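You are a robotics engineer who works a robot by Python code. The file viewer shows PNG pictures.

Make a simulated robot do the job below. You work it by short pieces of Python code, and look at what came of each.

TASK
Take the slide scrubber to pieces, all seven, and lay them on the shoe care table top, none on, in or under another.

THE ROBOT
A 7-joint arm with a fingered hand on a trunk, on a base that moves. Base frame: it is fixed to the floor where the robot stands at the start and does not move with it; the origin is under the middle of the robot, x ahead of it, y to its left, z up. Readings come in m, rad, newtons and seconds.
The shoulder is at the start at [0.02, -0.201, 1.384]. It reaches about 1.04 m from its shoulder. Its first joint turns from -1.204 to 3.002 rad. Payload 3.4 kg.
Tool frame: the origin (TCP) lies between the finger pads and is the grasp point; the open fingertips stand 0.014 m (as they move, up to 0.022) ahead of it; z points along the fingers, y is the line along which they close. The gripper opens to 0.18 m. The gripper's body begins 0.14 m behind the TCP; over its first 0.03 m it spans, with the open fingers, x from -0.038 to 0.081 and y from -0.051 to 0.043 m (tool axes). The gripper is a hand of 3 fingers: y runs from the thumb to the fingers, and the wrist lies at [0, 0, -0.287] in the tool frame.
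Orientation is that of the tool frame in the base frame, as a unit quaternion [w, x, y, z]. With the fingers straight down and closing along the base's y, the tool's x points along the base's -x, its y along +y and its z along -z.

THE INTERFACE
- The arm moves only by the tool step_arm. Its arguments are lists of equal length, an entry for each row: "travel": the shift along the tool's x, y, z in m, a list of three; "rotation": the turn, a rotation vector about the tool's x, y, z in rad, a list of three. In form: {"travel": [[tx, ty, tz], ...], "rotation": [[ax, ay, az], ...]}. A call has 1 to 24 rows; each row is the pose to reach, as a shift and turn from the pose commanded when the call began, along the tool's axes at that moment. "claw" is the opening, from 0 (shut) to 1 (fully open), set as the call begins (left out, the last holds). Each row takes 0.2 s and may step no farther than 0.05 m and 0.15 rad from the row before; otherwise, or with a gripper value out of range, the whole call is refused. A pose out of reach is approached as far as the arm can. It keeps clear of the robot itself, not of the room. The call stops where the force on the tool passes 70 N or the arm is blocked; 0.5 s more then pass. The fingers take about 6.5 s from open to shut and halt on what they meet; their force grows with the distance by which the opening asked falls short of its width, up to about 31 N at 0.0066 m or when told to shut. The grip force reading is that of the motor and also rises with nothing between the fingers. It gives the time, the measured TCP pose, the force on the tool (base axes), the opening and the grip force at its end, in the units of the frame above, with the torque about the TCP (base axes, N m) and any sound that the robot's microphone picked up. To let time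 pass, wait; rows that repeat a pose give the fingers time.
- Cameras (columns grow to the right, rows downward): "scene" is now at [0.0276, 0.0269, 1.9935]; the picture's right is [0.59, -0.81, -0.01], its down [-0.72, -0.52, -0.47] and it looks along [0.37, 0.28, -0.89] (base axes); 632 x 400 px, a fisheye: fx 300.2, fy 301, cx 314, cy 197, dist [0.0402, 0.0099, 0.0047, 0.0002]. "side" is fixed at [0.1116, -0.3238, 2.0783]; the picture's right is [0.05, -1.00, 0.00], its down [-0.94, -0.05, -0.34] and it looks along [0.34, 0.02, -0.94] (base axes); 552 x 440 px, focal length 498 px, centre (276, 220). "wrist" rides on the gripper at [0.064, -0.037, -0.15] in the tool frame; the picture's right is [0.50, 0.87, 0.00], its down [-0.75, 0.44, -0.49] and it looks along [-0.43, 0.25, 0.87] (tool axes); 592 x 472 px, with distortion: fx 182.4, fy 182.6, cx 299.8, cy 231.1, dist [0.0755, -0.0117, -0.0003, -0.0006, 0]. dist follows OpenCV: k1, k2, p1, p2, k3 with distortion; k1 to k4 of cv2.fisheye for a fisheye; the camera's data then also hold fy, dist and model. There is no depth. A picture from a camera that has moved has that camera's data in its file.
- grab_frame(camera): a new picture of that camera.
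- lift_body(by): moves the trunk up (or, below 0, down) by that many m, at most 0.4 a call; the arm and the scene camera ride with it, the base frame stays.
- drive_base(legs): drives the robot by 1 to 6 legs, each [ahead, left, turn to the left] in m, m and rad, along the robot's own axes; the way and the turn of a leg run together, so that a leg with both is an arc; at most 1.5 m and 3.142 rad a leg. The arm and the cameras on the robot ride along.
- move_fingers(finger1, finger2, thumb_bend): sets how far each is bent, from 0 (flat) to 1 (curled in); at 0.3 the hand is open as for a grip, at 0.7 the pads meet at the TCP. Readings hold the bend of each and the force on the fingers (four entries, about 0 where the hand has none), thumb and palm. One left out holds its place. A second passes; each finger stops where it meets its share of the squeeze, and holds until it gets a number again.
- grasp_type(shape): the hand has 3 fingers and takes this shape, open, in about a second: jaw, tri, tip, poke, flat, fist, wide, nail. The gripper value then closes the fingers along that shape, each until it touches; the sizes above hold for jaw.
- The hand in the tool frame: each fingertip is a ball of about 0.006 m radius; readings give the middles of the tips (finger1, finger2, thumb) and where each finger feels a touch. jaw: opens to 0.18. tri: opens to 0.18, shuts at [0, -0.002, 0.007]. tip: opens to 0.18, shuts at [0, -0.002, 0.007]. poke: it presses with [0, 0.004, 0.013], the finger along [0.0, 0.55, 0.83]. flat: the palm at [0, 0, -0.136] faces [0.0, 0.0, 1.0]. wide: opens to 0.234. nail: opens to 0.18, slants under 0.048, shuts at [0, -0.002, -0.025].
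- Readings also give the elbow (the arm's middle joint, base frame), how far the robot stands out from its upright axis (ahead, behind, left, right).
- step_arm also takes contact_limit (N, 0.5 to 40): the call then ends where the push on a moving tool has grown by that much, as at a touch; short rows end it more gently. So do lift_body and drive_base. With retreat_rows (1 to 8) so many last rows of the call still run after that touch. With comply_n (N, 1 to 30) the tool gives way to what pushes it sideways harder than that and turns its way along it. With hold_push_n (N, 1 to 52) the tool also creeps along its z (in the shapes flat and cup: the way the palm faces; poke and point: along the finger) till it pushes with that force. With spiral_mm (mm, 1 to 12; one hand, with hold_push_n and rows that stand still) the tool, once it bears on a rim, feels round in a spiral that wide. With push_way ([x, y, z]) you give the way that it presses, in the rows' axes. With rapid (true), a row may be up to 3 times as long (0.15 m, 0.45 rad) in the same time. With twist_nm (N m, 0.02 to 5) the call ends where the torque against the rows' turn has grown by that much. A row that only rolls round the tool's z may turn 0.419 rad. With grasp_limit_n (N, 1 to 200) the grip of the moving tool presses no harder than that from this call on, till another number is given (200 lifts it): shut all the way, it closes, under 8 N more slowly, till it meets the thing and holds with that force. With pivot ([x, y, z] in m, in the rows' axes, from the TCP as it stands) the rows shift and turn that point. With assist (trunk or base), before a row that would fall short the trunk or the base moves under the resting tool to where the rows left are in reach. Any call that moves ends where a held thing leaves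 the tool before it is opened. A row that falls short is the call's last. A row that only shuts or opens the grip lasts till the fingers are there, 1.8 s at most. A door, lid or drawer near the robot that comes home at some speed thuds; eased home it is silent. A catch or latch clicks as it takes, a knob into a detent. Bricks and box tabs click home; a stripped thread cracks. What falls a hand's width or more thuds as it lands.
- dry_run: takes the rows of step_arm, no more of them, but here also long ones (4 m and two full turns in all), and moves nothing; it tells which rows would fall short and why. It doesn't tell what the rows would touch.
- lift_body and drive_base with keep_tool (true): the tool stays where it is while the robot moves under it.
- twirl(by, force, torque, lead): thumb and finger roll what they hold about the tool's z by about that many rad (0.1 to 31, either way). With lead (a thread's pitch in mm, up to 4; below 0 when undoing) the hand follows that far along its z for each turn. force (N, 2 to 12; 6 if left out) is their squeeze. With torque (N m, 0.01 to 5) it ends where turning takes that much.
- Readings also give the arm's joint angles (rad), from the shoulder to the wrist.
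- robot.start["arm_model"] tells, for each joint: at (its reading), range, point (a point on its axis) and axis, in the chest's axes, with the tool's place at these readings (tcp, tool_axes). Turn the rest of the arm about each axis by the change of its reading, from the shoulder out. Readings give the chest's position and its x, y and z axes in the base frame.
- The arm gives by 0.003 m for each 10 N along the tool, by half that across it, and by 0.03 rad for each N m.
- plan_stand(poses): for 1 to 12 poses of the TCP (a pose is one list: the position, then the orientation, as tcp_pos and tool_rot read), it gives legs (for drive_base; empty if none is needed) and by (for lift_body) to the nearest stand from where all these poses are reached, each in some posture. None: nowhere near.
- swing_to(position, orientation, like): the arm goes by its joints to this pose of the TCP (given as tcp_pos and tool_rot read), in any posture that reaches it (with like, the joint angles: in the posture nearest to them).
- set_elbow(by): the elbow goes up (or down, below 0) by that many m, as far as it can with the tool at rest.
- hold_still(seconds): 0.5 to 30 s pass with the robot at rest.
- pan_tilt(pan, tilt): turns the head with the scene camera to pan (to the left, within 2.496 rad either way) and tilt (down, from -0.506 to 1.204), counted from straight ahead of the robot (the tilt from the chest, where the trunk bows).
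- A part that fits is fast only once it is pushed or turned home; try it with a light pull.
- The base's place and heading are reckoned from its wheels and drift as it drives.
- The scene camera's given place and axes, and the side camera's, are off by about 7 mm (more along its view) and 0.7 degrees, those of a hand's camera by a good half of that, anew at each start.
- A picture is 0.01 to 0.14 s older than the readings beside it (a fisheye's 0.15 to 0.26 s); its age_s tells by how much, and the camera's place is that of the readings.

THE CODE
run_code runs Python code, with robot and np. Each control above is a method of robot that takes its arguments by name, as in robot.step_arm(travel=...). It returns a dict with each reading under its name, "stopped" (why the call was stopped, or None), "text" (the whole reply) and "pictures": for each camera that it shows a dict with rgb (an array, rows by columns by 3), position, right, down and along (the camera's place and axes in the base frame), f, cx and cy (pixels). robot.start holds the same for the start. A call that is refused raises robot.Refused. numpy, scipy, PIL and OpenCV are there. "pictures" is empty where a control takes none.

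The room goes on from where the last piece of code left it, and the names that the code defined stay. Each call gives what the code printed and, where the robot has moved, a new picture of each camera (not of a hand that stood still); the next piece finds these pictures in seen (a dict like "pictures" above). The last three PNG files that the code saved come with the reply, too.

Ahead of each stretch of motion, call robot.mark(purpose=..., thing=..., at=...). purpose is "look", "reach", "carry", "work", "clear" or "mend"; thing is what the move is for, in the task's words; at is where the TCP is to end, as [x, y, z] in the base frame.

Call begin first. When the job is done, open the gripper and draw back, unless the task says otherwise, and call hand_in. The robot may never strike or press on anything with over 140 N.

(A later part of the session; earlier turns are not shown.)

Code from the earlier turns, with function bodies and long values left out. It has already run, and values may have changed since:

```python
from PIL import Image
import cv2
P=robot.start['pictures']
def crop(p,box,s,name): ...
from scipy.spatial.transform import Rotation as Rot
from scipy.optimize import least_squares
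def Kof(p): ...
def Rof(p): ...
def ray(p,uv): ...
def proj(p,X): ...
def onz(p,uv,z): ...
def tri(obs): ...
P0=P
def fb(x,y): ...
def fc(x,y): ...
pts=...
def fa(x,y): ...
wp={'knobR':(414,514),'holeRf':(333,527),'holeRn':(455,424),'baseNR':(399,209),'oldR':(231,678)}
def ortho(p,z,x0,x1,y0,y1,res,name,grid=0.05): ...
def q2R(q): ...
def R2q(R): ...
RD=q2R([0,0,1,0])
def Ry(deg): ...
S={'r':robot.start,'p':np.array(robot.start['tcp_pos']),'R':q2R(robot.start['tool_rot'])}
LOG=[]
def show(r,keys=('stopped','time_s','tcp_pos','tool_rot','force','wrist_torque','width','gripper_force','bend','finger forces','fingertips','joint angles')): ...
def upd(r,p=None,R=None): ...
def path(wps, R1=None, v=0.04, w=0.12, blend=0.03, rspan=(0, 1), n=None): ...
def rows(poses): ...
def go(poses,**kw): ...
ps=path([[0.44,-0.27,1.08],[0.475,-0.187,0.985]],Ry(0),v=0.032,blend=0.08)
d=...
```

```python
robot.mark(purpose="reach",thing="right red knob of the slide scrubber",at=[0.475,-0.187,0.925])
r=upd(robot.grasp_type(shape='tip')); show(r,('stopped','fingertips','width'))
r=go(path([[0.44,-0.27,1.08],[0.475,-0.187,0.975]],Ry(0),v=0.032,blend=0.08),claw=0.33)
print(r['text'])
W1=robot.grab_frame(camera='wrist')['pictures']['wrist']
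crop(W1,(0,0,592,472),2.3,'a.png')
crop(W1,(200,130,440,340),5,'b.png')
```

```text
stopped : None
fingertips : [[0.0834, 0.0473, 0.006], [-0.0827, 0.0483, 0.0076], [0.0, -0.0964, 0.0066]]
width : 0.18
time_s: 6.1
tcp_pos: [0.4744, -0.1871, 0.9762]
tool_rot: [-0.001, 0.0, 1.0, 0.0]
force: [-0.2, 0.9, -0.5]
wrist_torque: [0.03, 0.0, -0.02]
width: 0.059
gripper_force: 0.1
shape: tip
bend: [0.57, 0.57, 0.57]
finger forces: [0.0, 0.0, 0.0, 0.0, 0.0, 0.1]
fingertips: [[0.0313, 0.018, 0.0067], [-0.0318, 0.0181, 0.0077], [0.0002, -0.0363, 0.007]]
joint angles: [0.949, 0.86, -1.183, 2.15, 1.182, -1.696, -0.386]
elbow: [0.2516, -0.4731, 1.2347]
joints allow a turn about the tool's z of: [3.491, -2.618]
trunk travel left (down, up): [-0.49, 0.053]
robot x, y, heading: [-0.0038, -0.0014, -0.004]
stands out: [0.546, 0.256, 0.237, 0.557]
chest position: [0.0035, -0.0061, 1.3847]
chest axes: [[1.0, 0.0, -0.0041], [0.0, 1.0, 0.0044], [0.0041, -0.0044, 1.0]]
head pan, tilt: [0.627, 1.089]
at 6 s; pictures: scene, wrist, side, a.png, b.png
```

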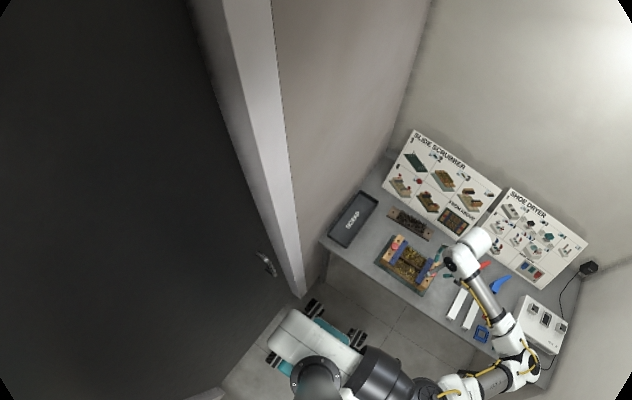

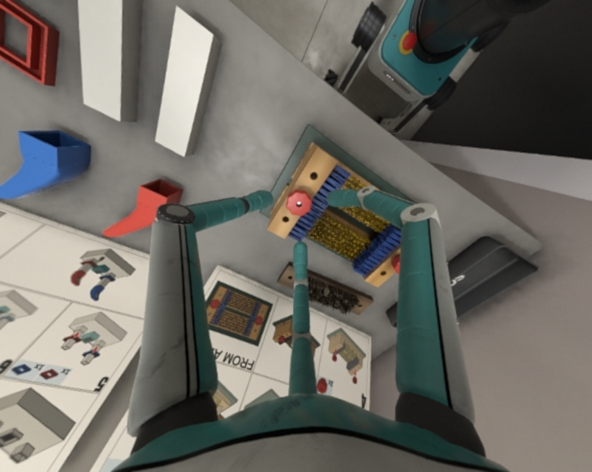

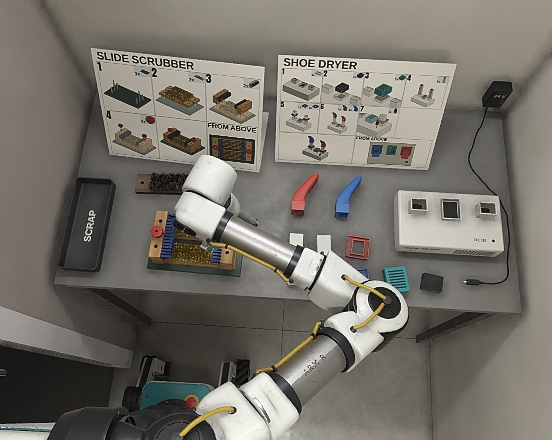

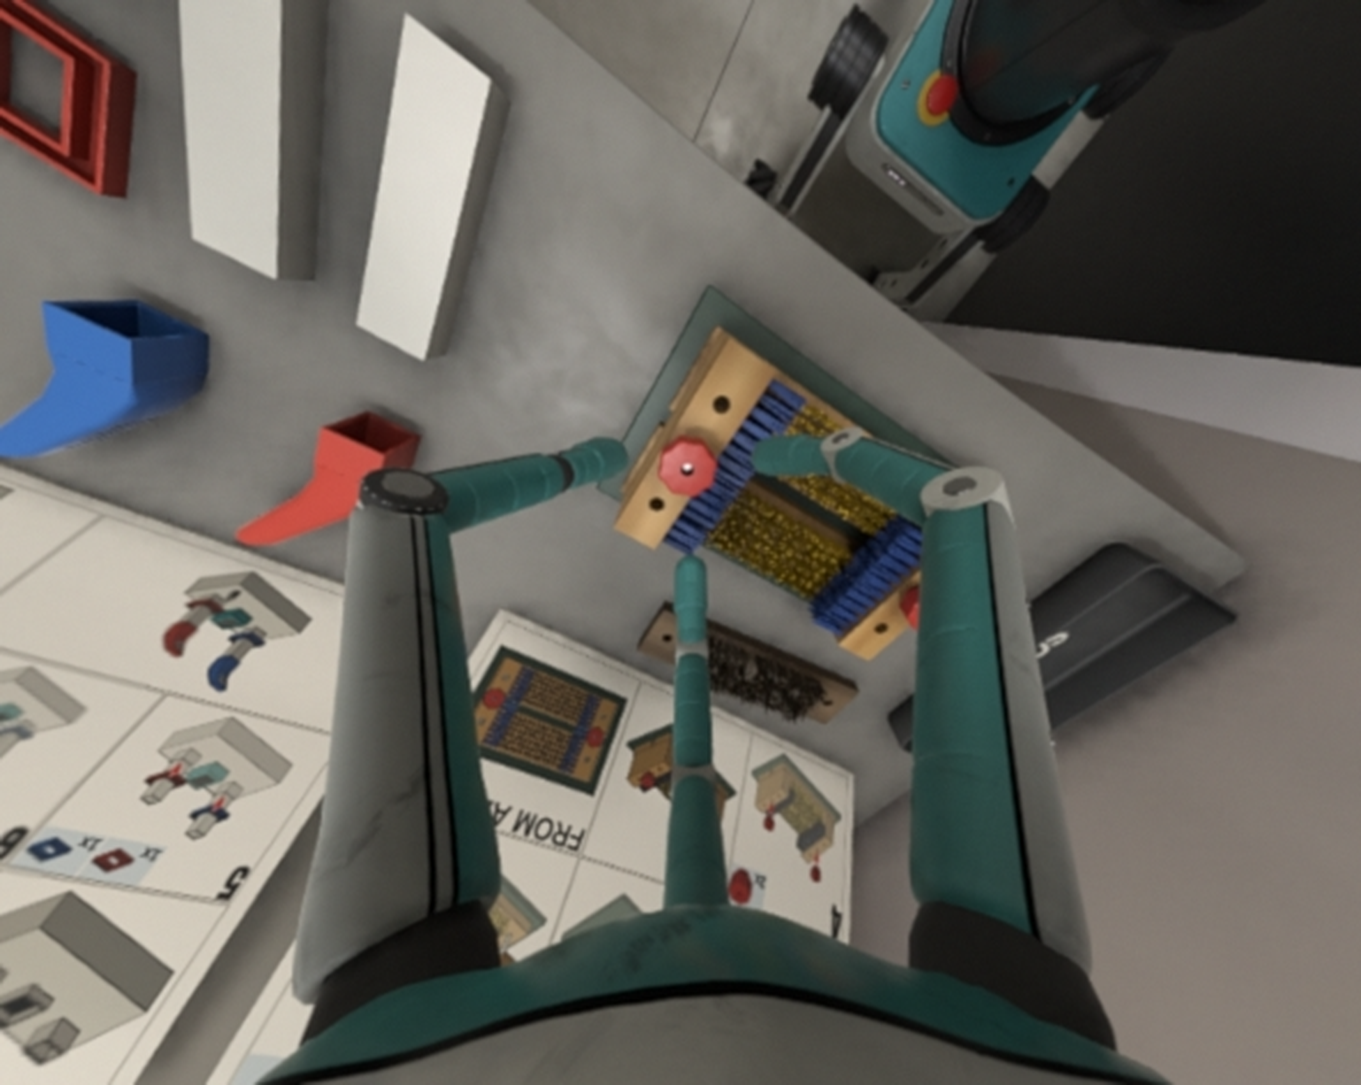

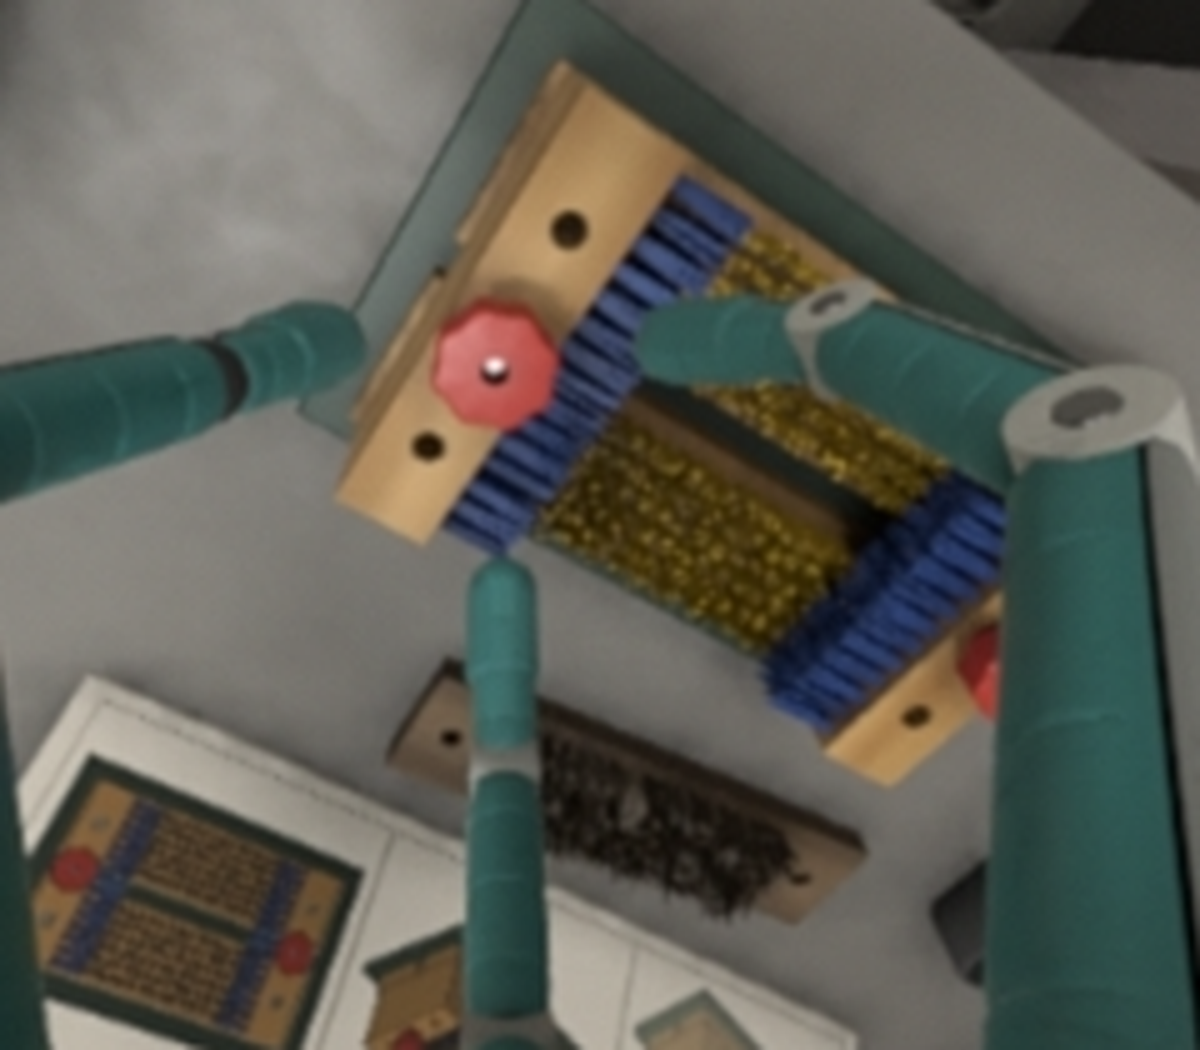

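```python
r1=S['r']
def tipsw(r): return np.array(r['tcp_pos'])+q2R(r['tool_rot']).apply(np.array(r['fingertips']))
print((proj(W1,tipsw(r1))+.5-[200,130])*5)
print((proj(P0['wrist'],tipsw(robot.start))+.5)*2.3)
def fw(x,y): return (200+x/5-.5,130+y/5-.5)
w1={'knobR':(495,366),'holeRf':(428,446),'holeRn':(568,229),'oldR':(451,737),'holeLf':(916,716)}
for k,w in w1.items():
    a,b=pts[k]
    print(k,*tri([(P0['side'],fb(*a)),(W1,fw(*w))]),*(tri([(P0['wrist'],fa(*wp[k])),(W1,fw(*w))]) if k in wp else ()))
def over(p,box,s,name,X=(),rad=None,lines=()):
    im=Image.fromarray(p['rgb']).crop(box); im=np.array(im.resize((int(im.width*s),int(im.height*s)),Image.LANCZOS))
    for x in X:
        uv=(proj(p,x)[0]+.5-box[:2])*s
        cv2.drawMarker(im,tuple(int(round(a)) for a in uv),(255,255,0),cv2.MARKER_CROSS,9,1)
        if rad: cv2.circle(im,tuple(int(round(a)) for a in uv),int(round(rad*p['f']*s/((np.array(x)-p['position'])@p['along']))),(255,255,0),1)
    for L in lines:
        L=np.array(L); D=np.concatenate([np.linspace(L[i],L[i+1],8) for i in range(len(L)-1)])
        uv=(proj(p,D)+.5-box[:2])*s
        cv2.polylines(im,[np.round(uv).astype(np.int32)],False,(0,255,0),1)
    Image.fromarray(im).save(name)
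over(W1,(245,165,365,265),10,'a.png',tipsw(r1),0.006)
```

```text
[[664.3761 356.1802]
 [490.6014 602.6037]
 [315.545  353.9326]]
[[924.9713 380.7885]
 [688.6059 670.1482]
 [446.6026 380.3089]]
knobR [ 0.4681 -0.19    0.9445] [0.0, 0.0] [ 0.4746 -0.1861  0.9237] [0.0003, 0.0003]
holeRf [ 0.5067 -0.1887  0.9117] [0.0006, 0.0006] [ 0.5094 -0.1865  0.9026] [0.0011, 0.0011]
holeRn [ 0.4419 -0.1862  0.9101] [0.0007, 0.0007] [ 0.4428 -0.1843  0.9038] [0.0004, 0.0004]
oldR [ 0.6453 -0.1098  0.8494] [0.0006, 0.0006] [ 0.6459 -0.1086  0.847 ] [0.0008, 0.0008]
holeLf [ 0.5147 -0.0136  0.9081] [0.0004, 0.0004]
at 6 s; pictures: a.png
```

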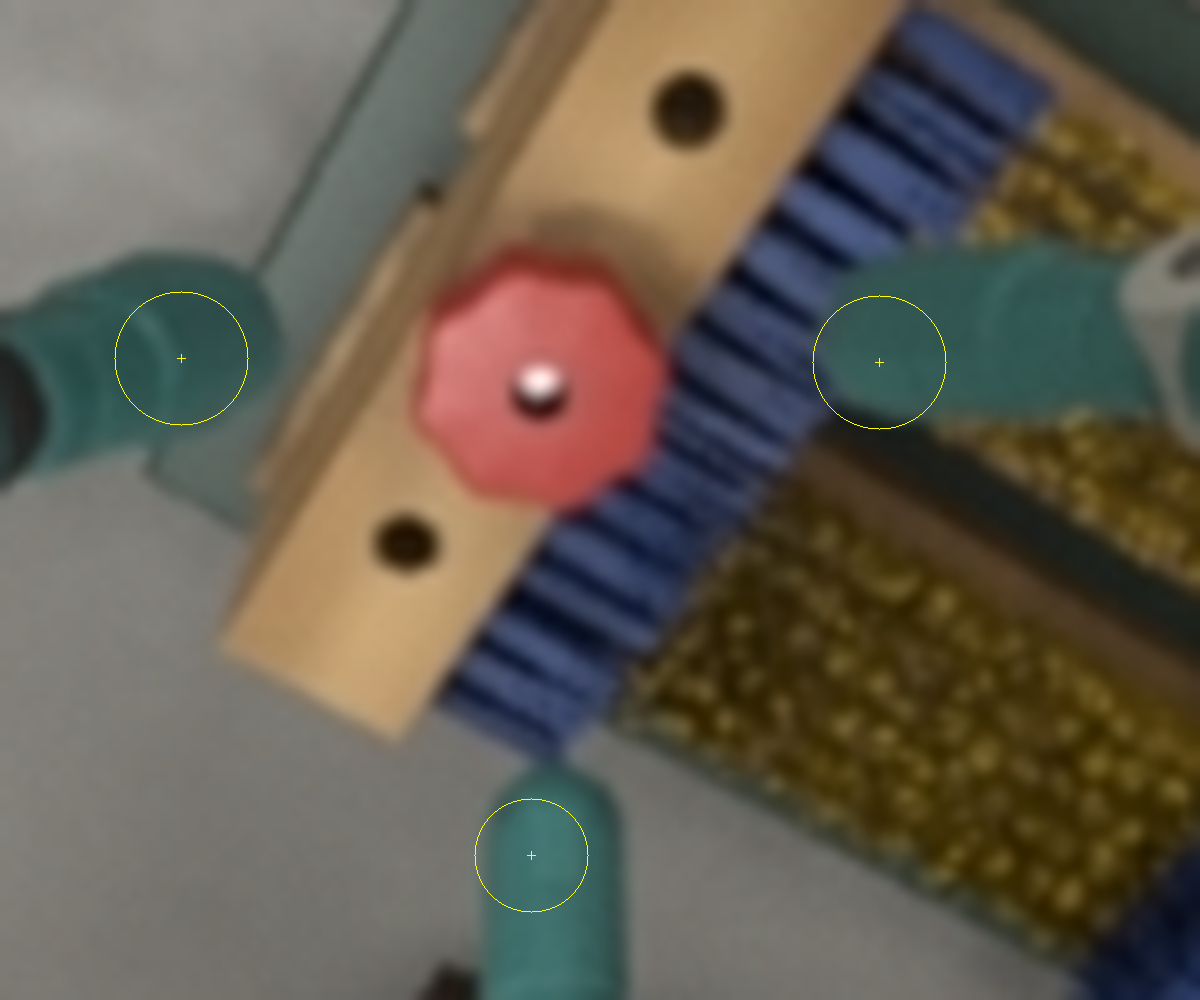

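```python
over(P0['wrist'],(170,140,440,310),5,'a.png',tipsw(robot.start),0.006)
crop(P0['wrist'],(210,140,370,300),7,'b.png')
crop(P0['side'],(275,160,415,305),8,'c.png')
```

```text
at 6 s; pictures: a.png, b.png, c.png
```

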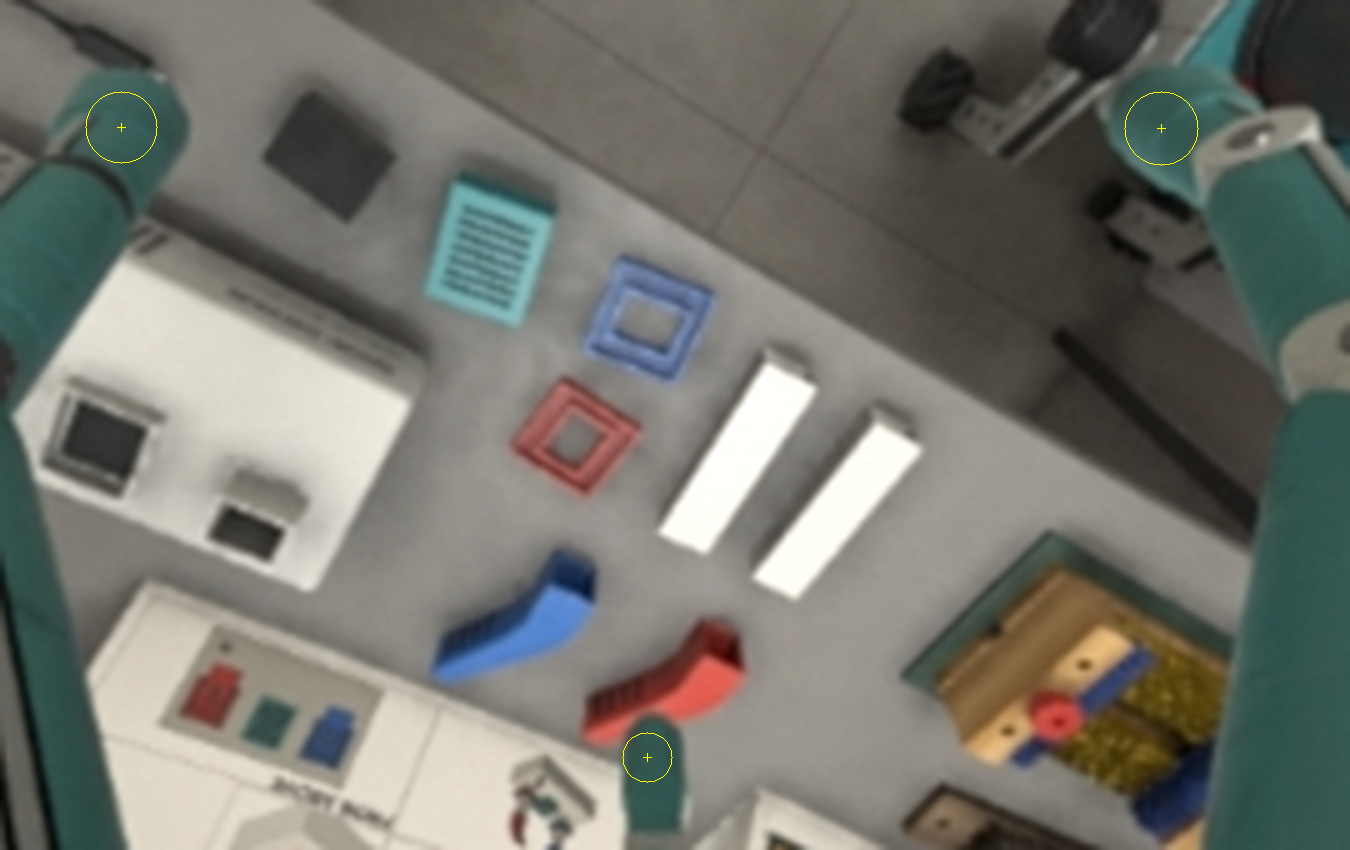

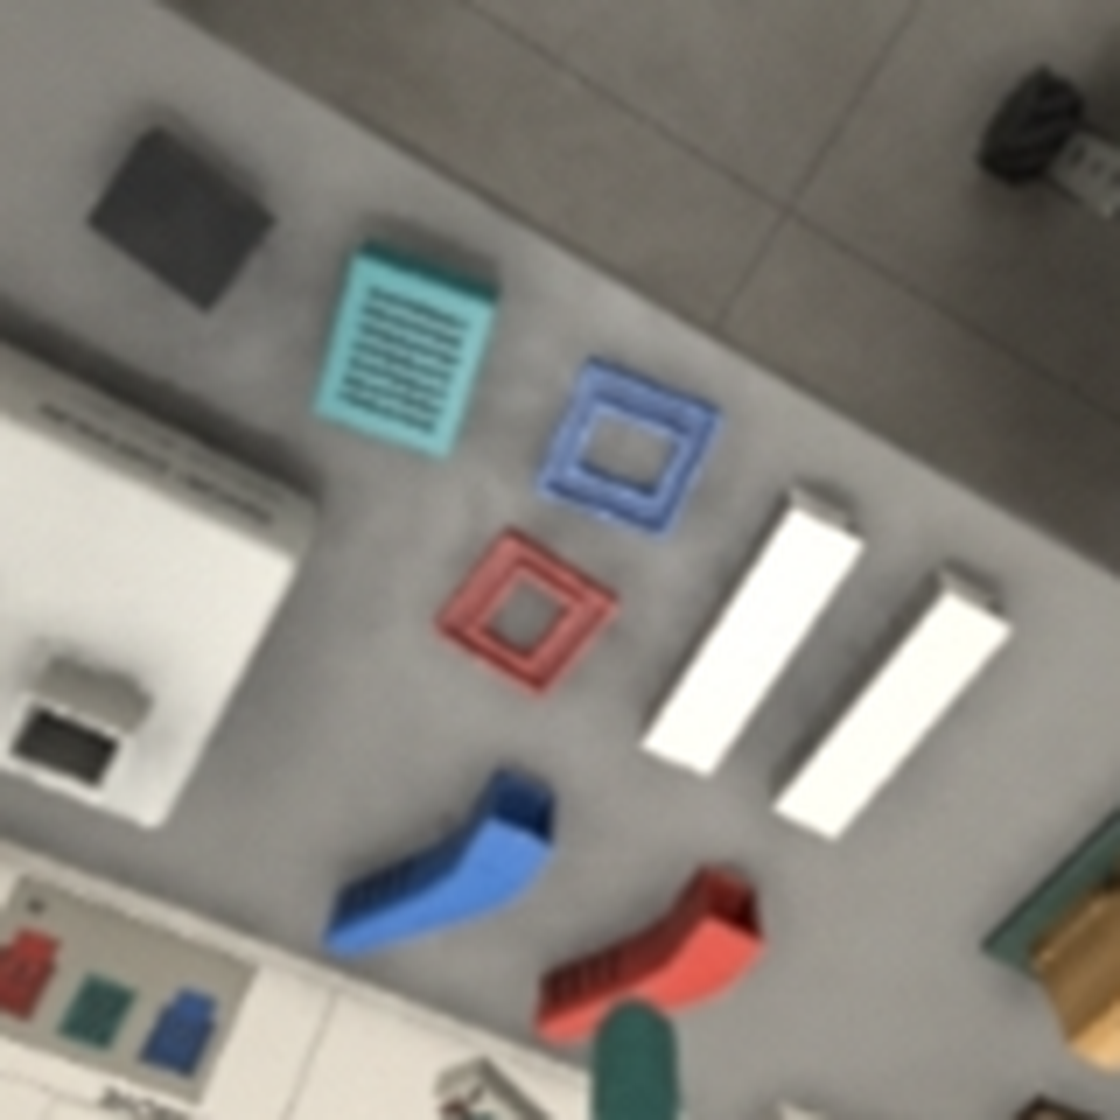

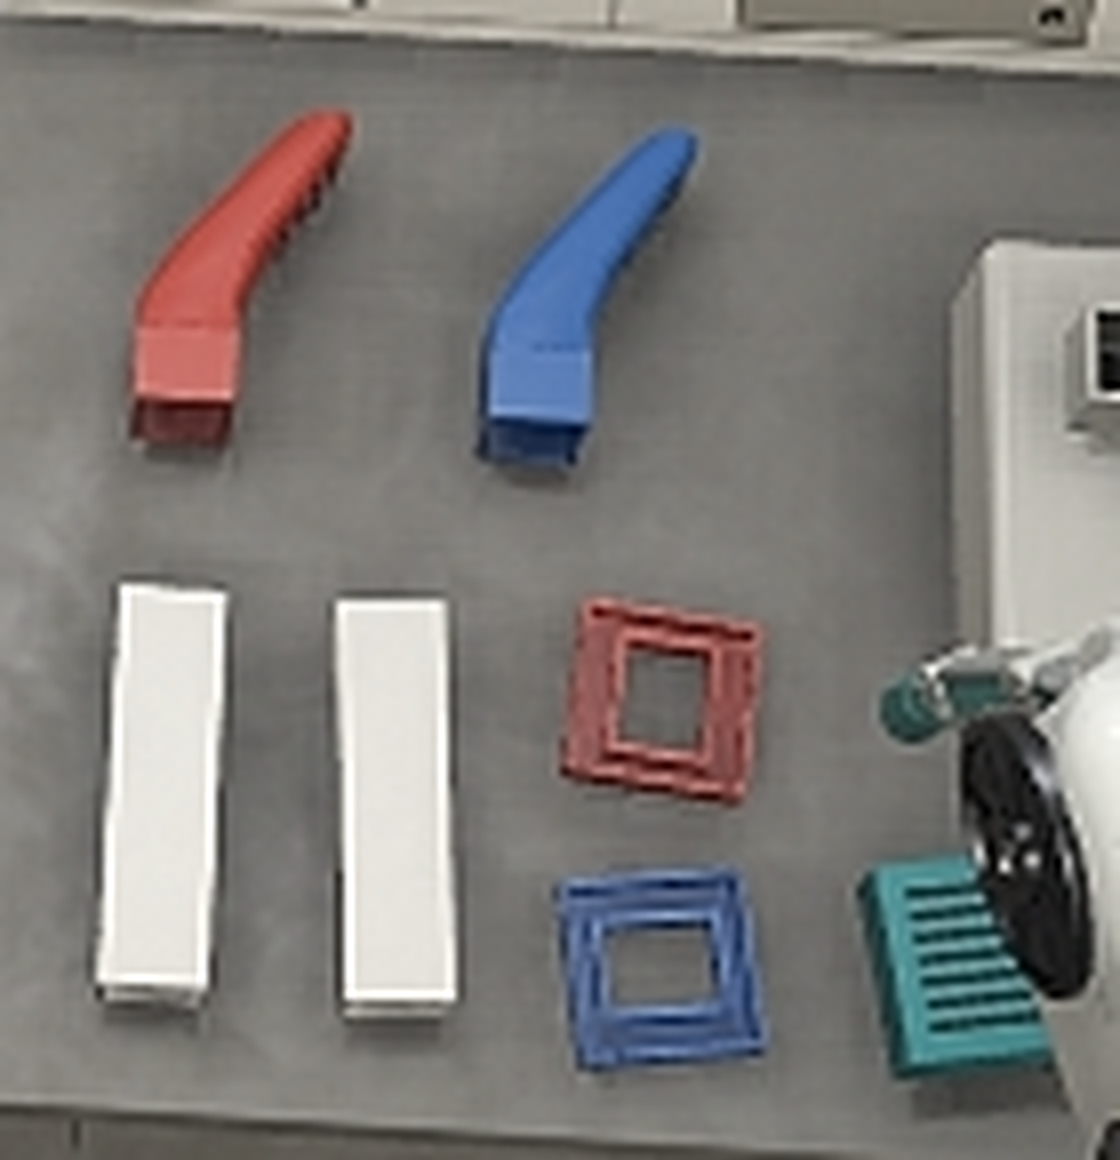

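```python
def px(x0,y0,s): return lambda x,y:(x0+x/s-.5,y0+y/s-.5)
OBS=[]  # (camera name, picture, point name or xyz, uv, sigma)
for k,(a,b) in pts.items():
    OBS+= [('side',P0['side'],k,fb(*a),.4),('scene',P0['scene'],k,fc(*b),.5)]
for k,w in wp.items(): OBS.append(('wrist',P0['wrist'],k,fa(*w),.5))
w1['knobR']=(495,370)
for k,w in w1.items(): OBS.append(('wrist',W1,k,fw(*w),.5))
s2=px(275,160,8); w0=px(210,140,7); wf=px(0,0,2.3); sc4=px(300,100,4)
for k,a,b,c,d in [('t1fl',(120,585),(835,840),(426,360),(647,749)),('t1fr',(228,592),(773,809),(357,324),(672,765)),('t1nl',(97,982),(1011,628),(491,80),(587,856)),('t1nr',(207,986),(949,590),(406,13),(613,873)),
                ('t2fl',(335,600),(709,775),(277,279),(700,786)),('t2fr',(446,600),(641,746),(192,236),(725,801))]:
    OBS+=[('side',P0['side'],k,s2(*a),.5),('wrist',P0['wrist'],k,w0(*b),.6),('wrist',W1,k,wf(*c),.7),('scene',P0['scene'],k,sc4(*d),.8)]
OBS+=[('wrist',W1,'baseNR',wf(710,285),.8)]
OBS+=[('wrist',W1,'baseFR',fw(298,407),.7),('wrist',P0['wrist'],'baseFR',fa(163,441),.7),('side',P0['side'],'baseFR',fb(975,490),.6)]
t10=px(245,165,10); t5=px(170,140,5)
for X,uv in zip(tipsw(r1),[(898,342),(552,832),(205,333)]): OBS.append(('wrist',W1,X,t10(*uv),.7))
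for X,uv,sg in zip(tipsw(robot.start),[(1165,118),(655,745),(137,118)],[2,.7,2]): OBS.append(('wrist',P0['wrist'],X,t5(*uv),sg))
CAL={c:np.zeros(6) for c in('side','scene','wrist')}
def cor(p,c,d=None):
    d=CAL[c] if d is None else d
    R=Rof(p); q=dict(p); q['position']=np.array(p['position'])+R@d[:3]; R2=R@Rot.from_rotvec(d[3:]).as_matrix()
    q['right'],q['down'],q['along']=R2.T; return q
def bundle(verbose=True):
    names=sorted({o[2] for o in OBS if isinstance(o[2],str)})
    X0=[tri([(o[1],o[3]) for o in OBS if isinstance(o[2],str) and o[2]==n])[0] for n in names]
    cams=['side','scene','wrist']
    sig=np.r_[[.004,.004,.007,.007,.007,.007]*2,[.0025,.0025,.004,.004,.004,.004]]
    def f(x):
        out=[x[:18]/sig]
        for c,p,k,uv,sg in OBS:
            i=cams.index(c); X=x[18+3*names.index(k):][:3] if isinstance(k,str) else k
            out.append((proj(cor(p,c,x[6*i:6*i+6]),X)[0]-uv)/sg)
        return np.concatenate(out)
    s=least_squares(f,np.r_[np.zeros(18),np.ravel(X0)],loss='soft_l1',x_scale=.01)
    cov=np.sqrt(np.diag(np.linalg.inv(s.jac.T@s.jac)))
    for i,c in enumerate(cams): CAL[c]=s.x[6*i:6*i+6]; print(c,CAL[c])
    PT={n:s.x[18+3*i:][:3] for i,n in enumerate(names)}
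    if verbose:
        for i,n in enumerate(names): print(n,PT[n],cov[18+3*i:][:3])
    print('rms',np.sqrt(np.mean(s.fun**2)),np.abs(s.fun).max())
    return PT
PT=bundle()
c1=cor(W1,'wrist')
zt=0.904
for n,uv in [('woodFO',(224,648)),('woodFI',(397,746))]: print(n,onz(c1,t10(*uv),zt))
for n,uv in [('woodNO',(590,80)),('woodNI',(690,150))]: print(n,onz(c1,fw(*uv),zt))
for uv in [(415,400),(668,378),(560,514),(515,263)]: print(onz(c1,t10(*uv),PT['knobR'][2]))
```

```text
side [ 0.0001 -0.0007 -0.001   0.0021 -0.0006 -0.0014]
scene [-0.0006  0.0006 -0.0018 -0.0048 -0.0004 -0.0023]
wrist [-0.002   0.0017 -0.0013 -0.0029  0.0003  0.0016]
baseFR [ 0.5517 -0.2219  0.8403] [0.0024 0.0011 0.0048]
baseNL [0.4101 0.0214 0.8475] [0.0026 0.0024 0.0089]
baseNR [ 0.4028 -0.2157  0.8394] [0.001  0.001  0.0029]
holeLf [ 0.5181 -0.0122  0.9083] [0.0013 0.0017 0.0025]
holeLn [ 0.4513 -0.0094  0.9095] [0.0027 0.0021 0.0079]
holeRf [ 0.5117 -0.1879  0.9071] [0.0014 0.0008 0.003 ]
holeRn [ 0.445  -0.1858  0.9084] [0.0009 0.0008 0.0027]
knobL [ 0.4846 -0.0108  0.9255] [0.003  0.0021 0.0079]
knobR [ 0.4772 -0.1869  0.9275] [0.0011 0.0008 0.0028]
oldL [0.6467 0.0684 0.8461] [0.0048 0.0031 0.01  ]
oldR [ 0.6491 -0.1091  0.8499] [0.0022 0.0013 0.0033]
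t1fl [ 0.5184 -0.3372  0.8612] [0.0014 0.0011 0.0026]
t1fr [ 0.5185 -0.3719  0.861 ] [0.0013 0.0012 0.0022]
t1nl [ 0.3888 -0.3361  0.8602] [0.001  0.0011 0.0021]
t1nr [ 0.3884 -0.37    0.8608] [0.001  0.0012 0.002 ]
t2fl [ 0.5167 -0.4072  0.8624] [0.0013 0.0014 0.0021]
t2fr [ 0.5183 -0.4423  0.8616] [0.0013 0.0014 0.0019]
rms 0.2980394804484662 0.9349066660932692
woodFO [ 0.5405 -0.2018  0.904 ]
woodFI [ 0.5428 -0.1734  0.904 ]
woodNO [ 0.4165 -0.1977  0.904 ]
woodNI [ 0.4171 -0.1701  0.904 ]
[ 0.4857 -0.1989  0.9275]
[ 0.4687 -0.1748  0.9275]
[ 0.4898 -0.177   0.9275]
[ 0.4657 -0.1968  0.9275]
at 6 s; pictures: none, as the robot has not moved
```

```python
robot.mark(purpose="reach",thing="right red knob of the slide scrubber",at=[0.4775,-0.187,0.927])
r=go(path([[0.4778,-0.1869,0.9265]],Ry(0),v=0.015),claw=0.26,contact_limit=6)
print(r['text'])
def grab(c='wrist'): return robot.grab_frame(camera=c)['pictures'][c]
W2=grab(); r2=r
over(cor(W2,'wrist'),(230,140,380,280),8,'a.png',list(tipsw(r))+[PT['knobR'],PT['holeRf'],PT['holeRn']],0.006)
```

```text
time_s: 8.6
tcp_pos: [0.4783, -0.1867, 0.9279]
tool_rot: [0.0, 0.0, 1.0, 0.0]
force: [1.0, -0.1, 2.1]
wrist_torque: [0.0, -0.08, -0.04]
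width: 0.0469
gripper_force: 0.0
shape: tip
bend: [0.6, 0.6, 0.6]
finger forces: [0.1, 2.1, 0.0, 0.0, 0.1, 0.0]
fingertips: [[0.0259, 0.0154, 0.0072], [-0.0259, 0.0149, 0.0074], [-0.0005, -0.0297, 0.0064]]
touch: [-, [-0.027, 0.0122, 0.0145], -]
joint angles: [0.887, 0.84, -1.227, 2.08, 1.091, -1.62, -0.422]
elbow: [0.2457, -0.4689, 1.2154]
joints allow a turn about the tool's z of: [3.665, -2.618]
trunk travel left (down, up): [-0.49, 0.053]
robot x, y, heading: [-0.0038, -0.0014, -0.004]
stands out: [0.547, 0.256, 0.237, 0.55]
chest position: [0.0033, -0.0059, 1.3847]
chest axes: [[1.0, 0.0, -0.0039], [0.0, 1.0, 0.0043], [0.0039, -0.0043, 1.0]]
head pan, tilt: [0.627, 1.089]
at 9 s; pictures: scene, wrist, side, a.png
```

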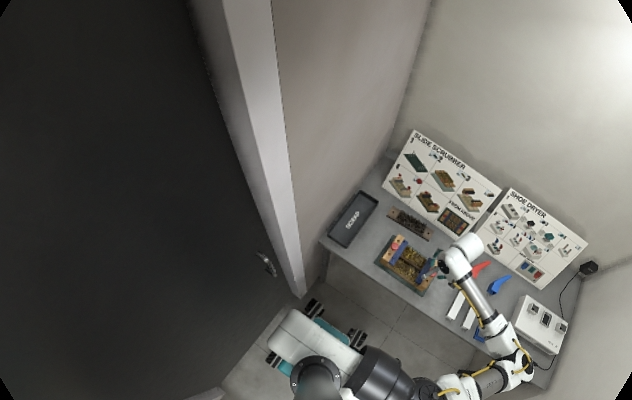

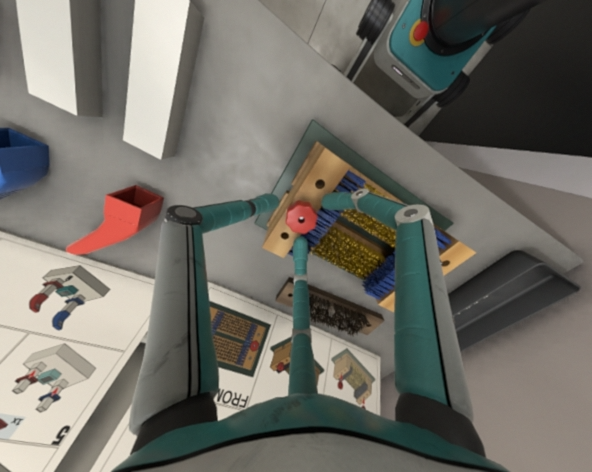

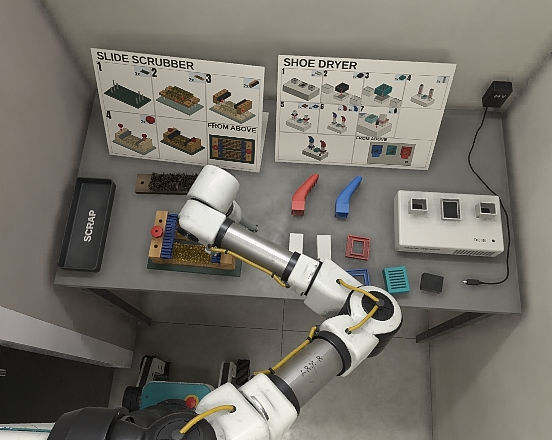

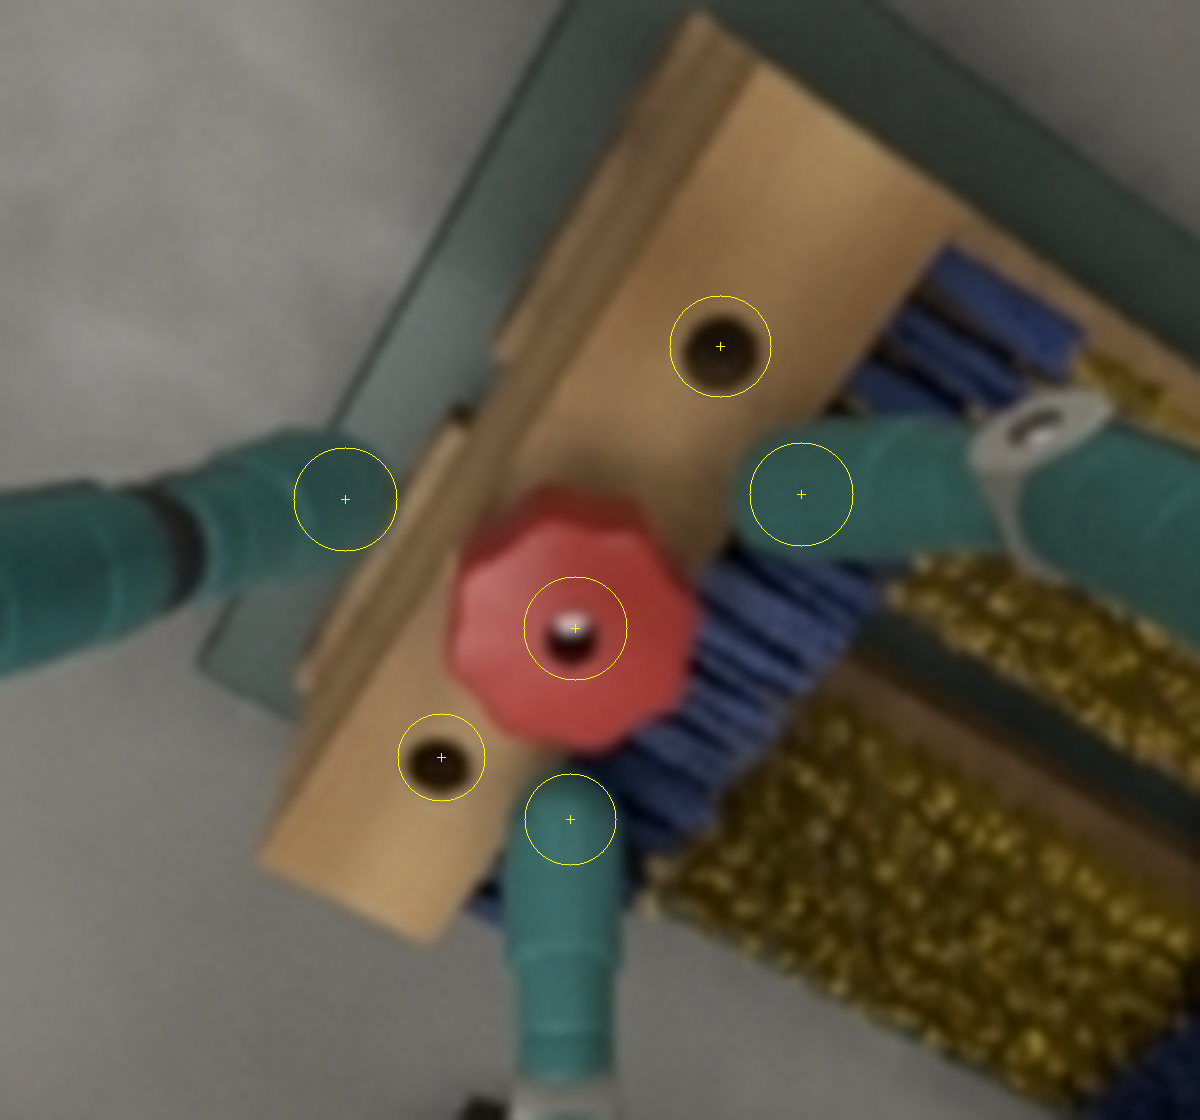

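```python
t8=px(230,140,8)
for k,uv in [('knobR',(570,637)),('holeRf',(438,766)),('holeRn',(720,353)),('baseFR',(196,660))]: OBS.append(('wrist',W2,k,t8(*uv),.4))
ZFIX={'holeRf':.913,'holeRn':.913,'holeLf':.913,'holeLn':.913}
def bundle(verbose=True):
    names=sorted({o[2] for o in OBS if isinstance(o[2],str)})
    X0=[tri([(o[1],o[3]) for o in OBS if isinstance(o[2],str) and o[2]==n])[0] for n in names]
    cams=['side','scene','wrist']
    sig=np.r_[[.004,.004,.007,.007,.007,.007]*2,[.0025,.0025,.004,.004,.004,.004]]
    def f(x):
        out=[x[:18]/sig]
        for c,p,k,uv,sg in OBS:
            i=cams.index(c); X=x[18+3*names.index(k):][:3] if isinstance(k,str) else k
            out.append((proj(cor(p,c,x[6*i:6*i+6]),X)[0]-uv)/sg)
        out.append([(x[18+3*names.index(k)+2]-z)/.0008 for k,z in ZFIX.items()])
        out.append([(x[18+3*names.index('knobL')+2]-x[18+3*names.index('knobR')+2])/.0005])
        return np.concatenate(out)
    s=least_squares(f,np.r_[np.zeros(18),np.ravel(X0)],loss='soft_l1',x_scale=.01)
    cov=np.sqrt(np.diag(np.linalg.inv(s.jac.T@s.jac)))
    for i,c in enumerate(cams): CAL[c]=s.x[6*i:6*i+6]; print(c,CAL[c])
    PT={n:s.x[18+3*i:][:3] for i,n in enumerate(names)}
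    if verbose:
        for i,n in enumerate(names): print(n,PT[n],cov[18+3*i:][:3])
    print('rms',np.sqrt(np.mean(s.fun**2)),np.abs(s.fun).max())
    return PT
PT=bundle()
```

```text
side [ 0.0002 -0.0007  0.0034  0.0025 -0.001  -0.0023]
scene [ 0.0009  0.0014  0.0016 -0.0049  0.0007 -0.0024]
wrist [-0.0021  0.0009 -0.0024 -0.0077  0.0011 -0.0003]
baseFR [ 0.5508 -0.2219  0.8452] [0.0022 0.0007 0.0039]
baseNL [0.4098 0.0194 0.8515] [0.0025 0.0023 0.0083]
baseNR [ 0.403  -0.2159  0.8427] [0.001  0.0009 0.0025]
holeLf [ 0.5166 -0.0144  0.9127] [0.001  0.0011 0.0008]
holeLn [ 0.4508 -0.0111  0.913 ] [0.0013 0.0012 0.0008]
holeRf [ 0.5101 -0.1887  0.9128] [0.0007 0.0005 0.0008]
holeRn [ 0.4446 -0.1865  0.9129] [0.0005 0.0005 0.0008]
knobL [ 0.483  -0.013   0.9315] [0.0015 0.0013 0.0022]
knobR [ 0.4766 -0.1877  0.9315] [0.001  0.0007 0.0022]
oldL [0.6444 0.066  0.8512] [0.0045 0.0028 0.0093]
oldR [ 0.6468 -0.11    0.8549] [0.0019 0.0012 0.0028]
t1fl [ 0.5183 -0.3366  0.8634] [0.0013 0.0011 0.0026]
t1fr [ 0.5185 -0.3712  0.863 ] [0.0012 0.0012 0.0022]
t1nl [ 0.3894 -0.3356  0.862 ] [0.0009 0.001  0.0019]
t1nr [ 0.389  -0.3693  0.8624] [0.001  0.0011 0.0019]
t2fl [ 0.5168 -0.4063  0.8643] [0.0012 0.0013 0.002 ]
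t2fr [ 0.5186 -0.4413  0.8632] [0.0012 0.0014 0.0019]
rms 0.393847726257176 1.9300512016221474
at 9 s; pictures: none, as the robot has not moved
```

```python
robot.mark(purpose="reach",thing="right red knob of the slide scrubber",at=[0.477,-0.1876,0.9315])
tgt=np.array([0.4772,-0.1876,0.932])
r=go([(tgt,Ry(0))]*4,claw=0.0,grasp_limit_n=8)
print(r['text'])
W3=grab()
over(cor(W3,'wrist'),(230,140,380,280),8,'a.png',list(tipsw(r))+[PT['knobR'],PT['holeRf'],PT['holeRn']],0.006)
```

```text
time_s: 9.9
tcp_pos: [0.4759, -0.1893, 0.932]
tool_rot: [-0.001, 0.0, 1.0, 0.0]
force: [0.6, -0.7, 0.0]
mean force: [-0.06, -0.57, 0.31]
wrist_torque: [0.0, 0.0, 0.02]
width: 0.0247
gripper_force: 5.2
shape: tip
bend: [0.64, 0.65, 0.65]
finger forces: [3.9, 3.4, 0.0, 0.0, 4.2, 0.2]
fingertips: [[0.0163, 0.0096, 0.0069], [-0.0159, 0.0088, 0.0065], [0.0, -0.018, 0.0075]]
touch: [[0.0128, 0.0081, 0.0074], [-0.0121, 0.0083, 0.0068], [0.001, -0.0134, 0.0071]]
joint angles: [0.888, 0.846, -1.223, 2.089, 1.098, -1.625, -0.421]
elbow: [0.2421, -0.4697, 1.2175]
joints allow a turn about the tool's z of: [3.665, -2.618]
trunk travel left (down, up): [-0.49, 0.053]
robot x, y, heading: [-0.0038, -0.0014, -0.004]
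stands out: [0.541, 0.256, 0.237, 0.552]
chest position: [0.0035, -0.0061, 1.3846]
chest axes: [[1.0, 0.0, -0.004], [0.0, 1.0, 0.0044], [0.004, -0.0044, 1.0]]
head pan, tilt: [0.627, 1.089]
at 10 s; pictures: scene, wrist, side, a.png
```

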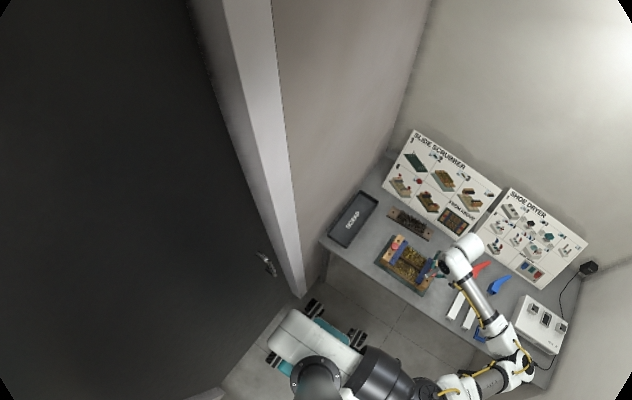

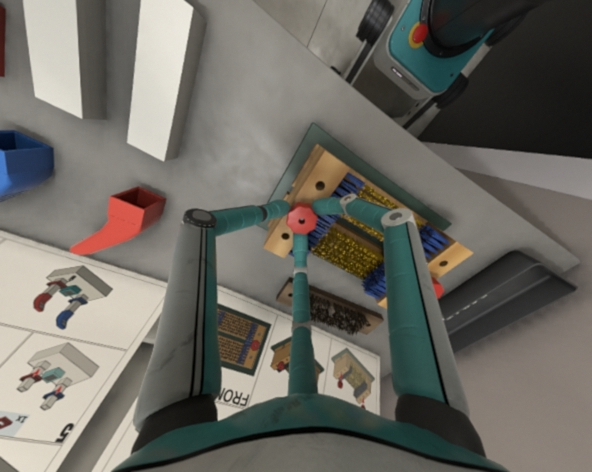

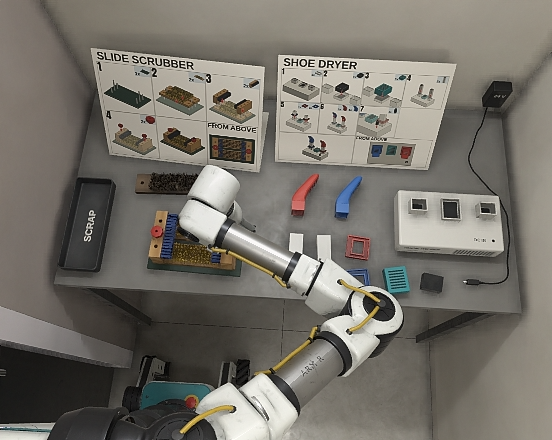

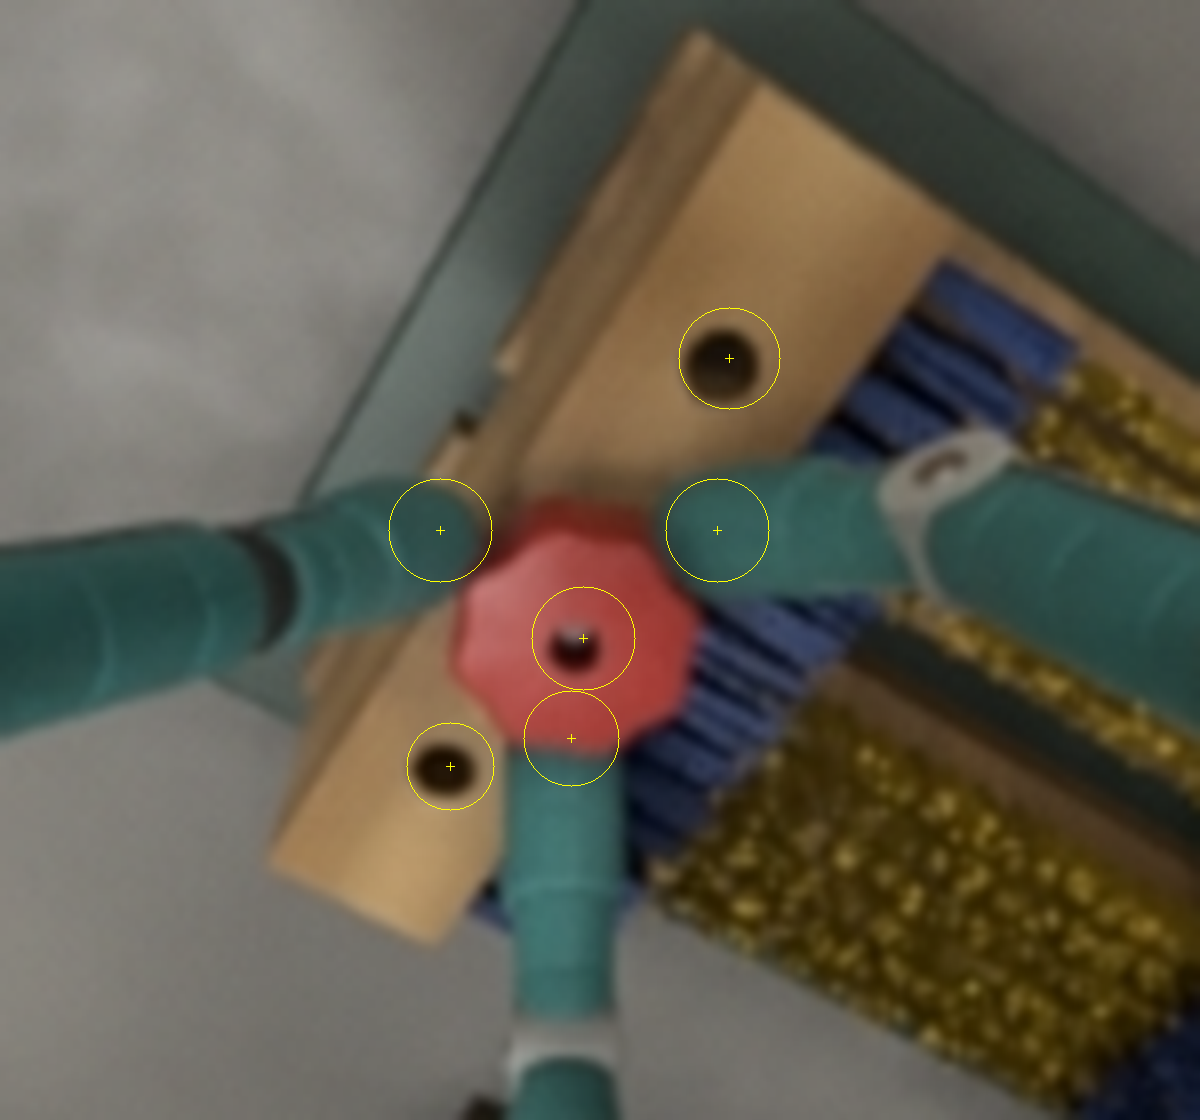

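```python
robot.mark(purpose="work",thing="right red knob of the slide scrubber",at=[0.476,-0.189,0.94])
r=upd(robot.twirl(by=-3.0,force=8,lead=-1.0))
print(r['text'])
W4=grab()
over(cor(W4,'wrist'),(230,140,380,280),8,'a.png',[PT['knobR'],PT['holeRf'],PT['holeRn']],0.006)
```

```text
time_s: 27.8
tcp_pos: [0.4763, -0.1865, 0.9315]
tool_rot: [0.002, -0.436, 0.9, -0.002]
force: [-0.3, 0.6, 0.5]
mean force: [-0.79, 0.32, 0.06]
wrist_torque: [0.03, 0.02, 0.01]
width: 0.0329
gripper_force: 0.0
shape: tip
bend: [0.62, 0.63, 0.63]
finger forces: [0.0, 0.0, 0.0, 0.0, 0.0, 0.0]
fingertips: [[0.0199, 0.0122, 0.0087], [-0.0196, 0.0122, 0.0081], [0.0005, -0.0232, 0.0064]]
joint angles: [0.935, 0.857, -1.285, 2.094, 1.108, -1.592, -1.304]
elbow: [0.2467, -0.4676, 1.2266]
trunk travel left (down, up): [-0.49, 0.052]
robot x, y, heading: [-0.0038, -0.0014, -0.004]
stands out: [0.54, 0.256, 0.237, 0.553]
chest position: [0.0034, -0.0059, 1.3847]
chest axes: [[1.0, 0.0, -0.004], [0.0, 1.0, 0.0042], [0.004, -0.0042, 1.0]]
head pan, tilt: [0.627, 1.089]
fingers rolled: -3.002
strokes: 3
at 28 s; pictures: scene, wrist, side, a.png
```

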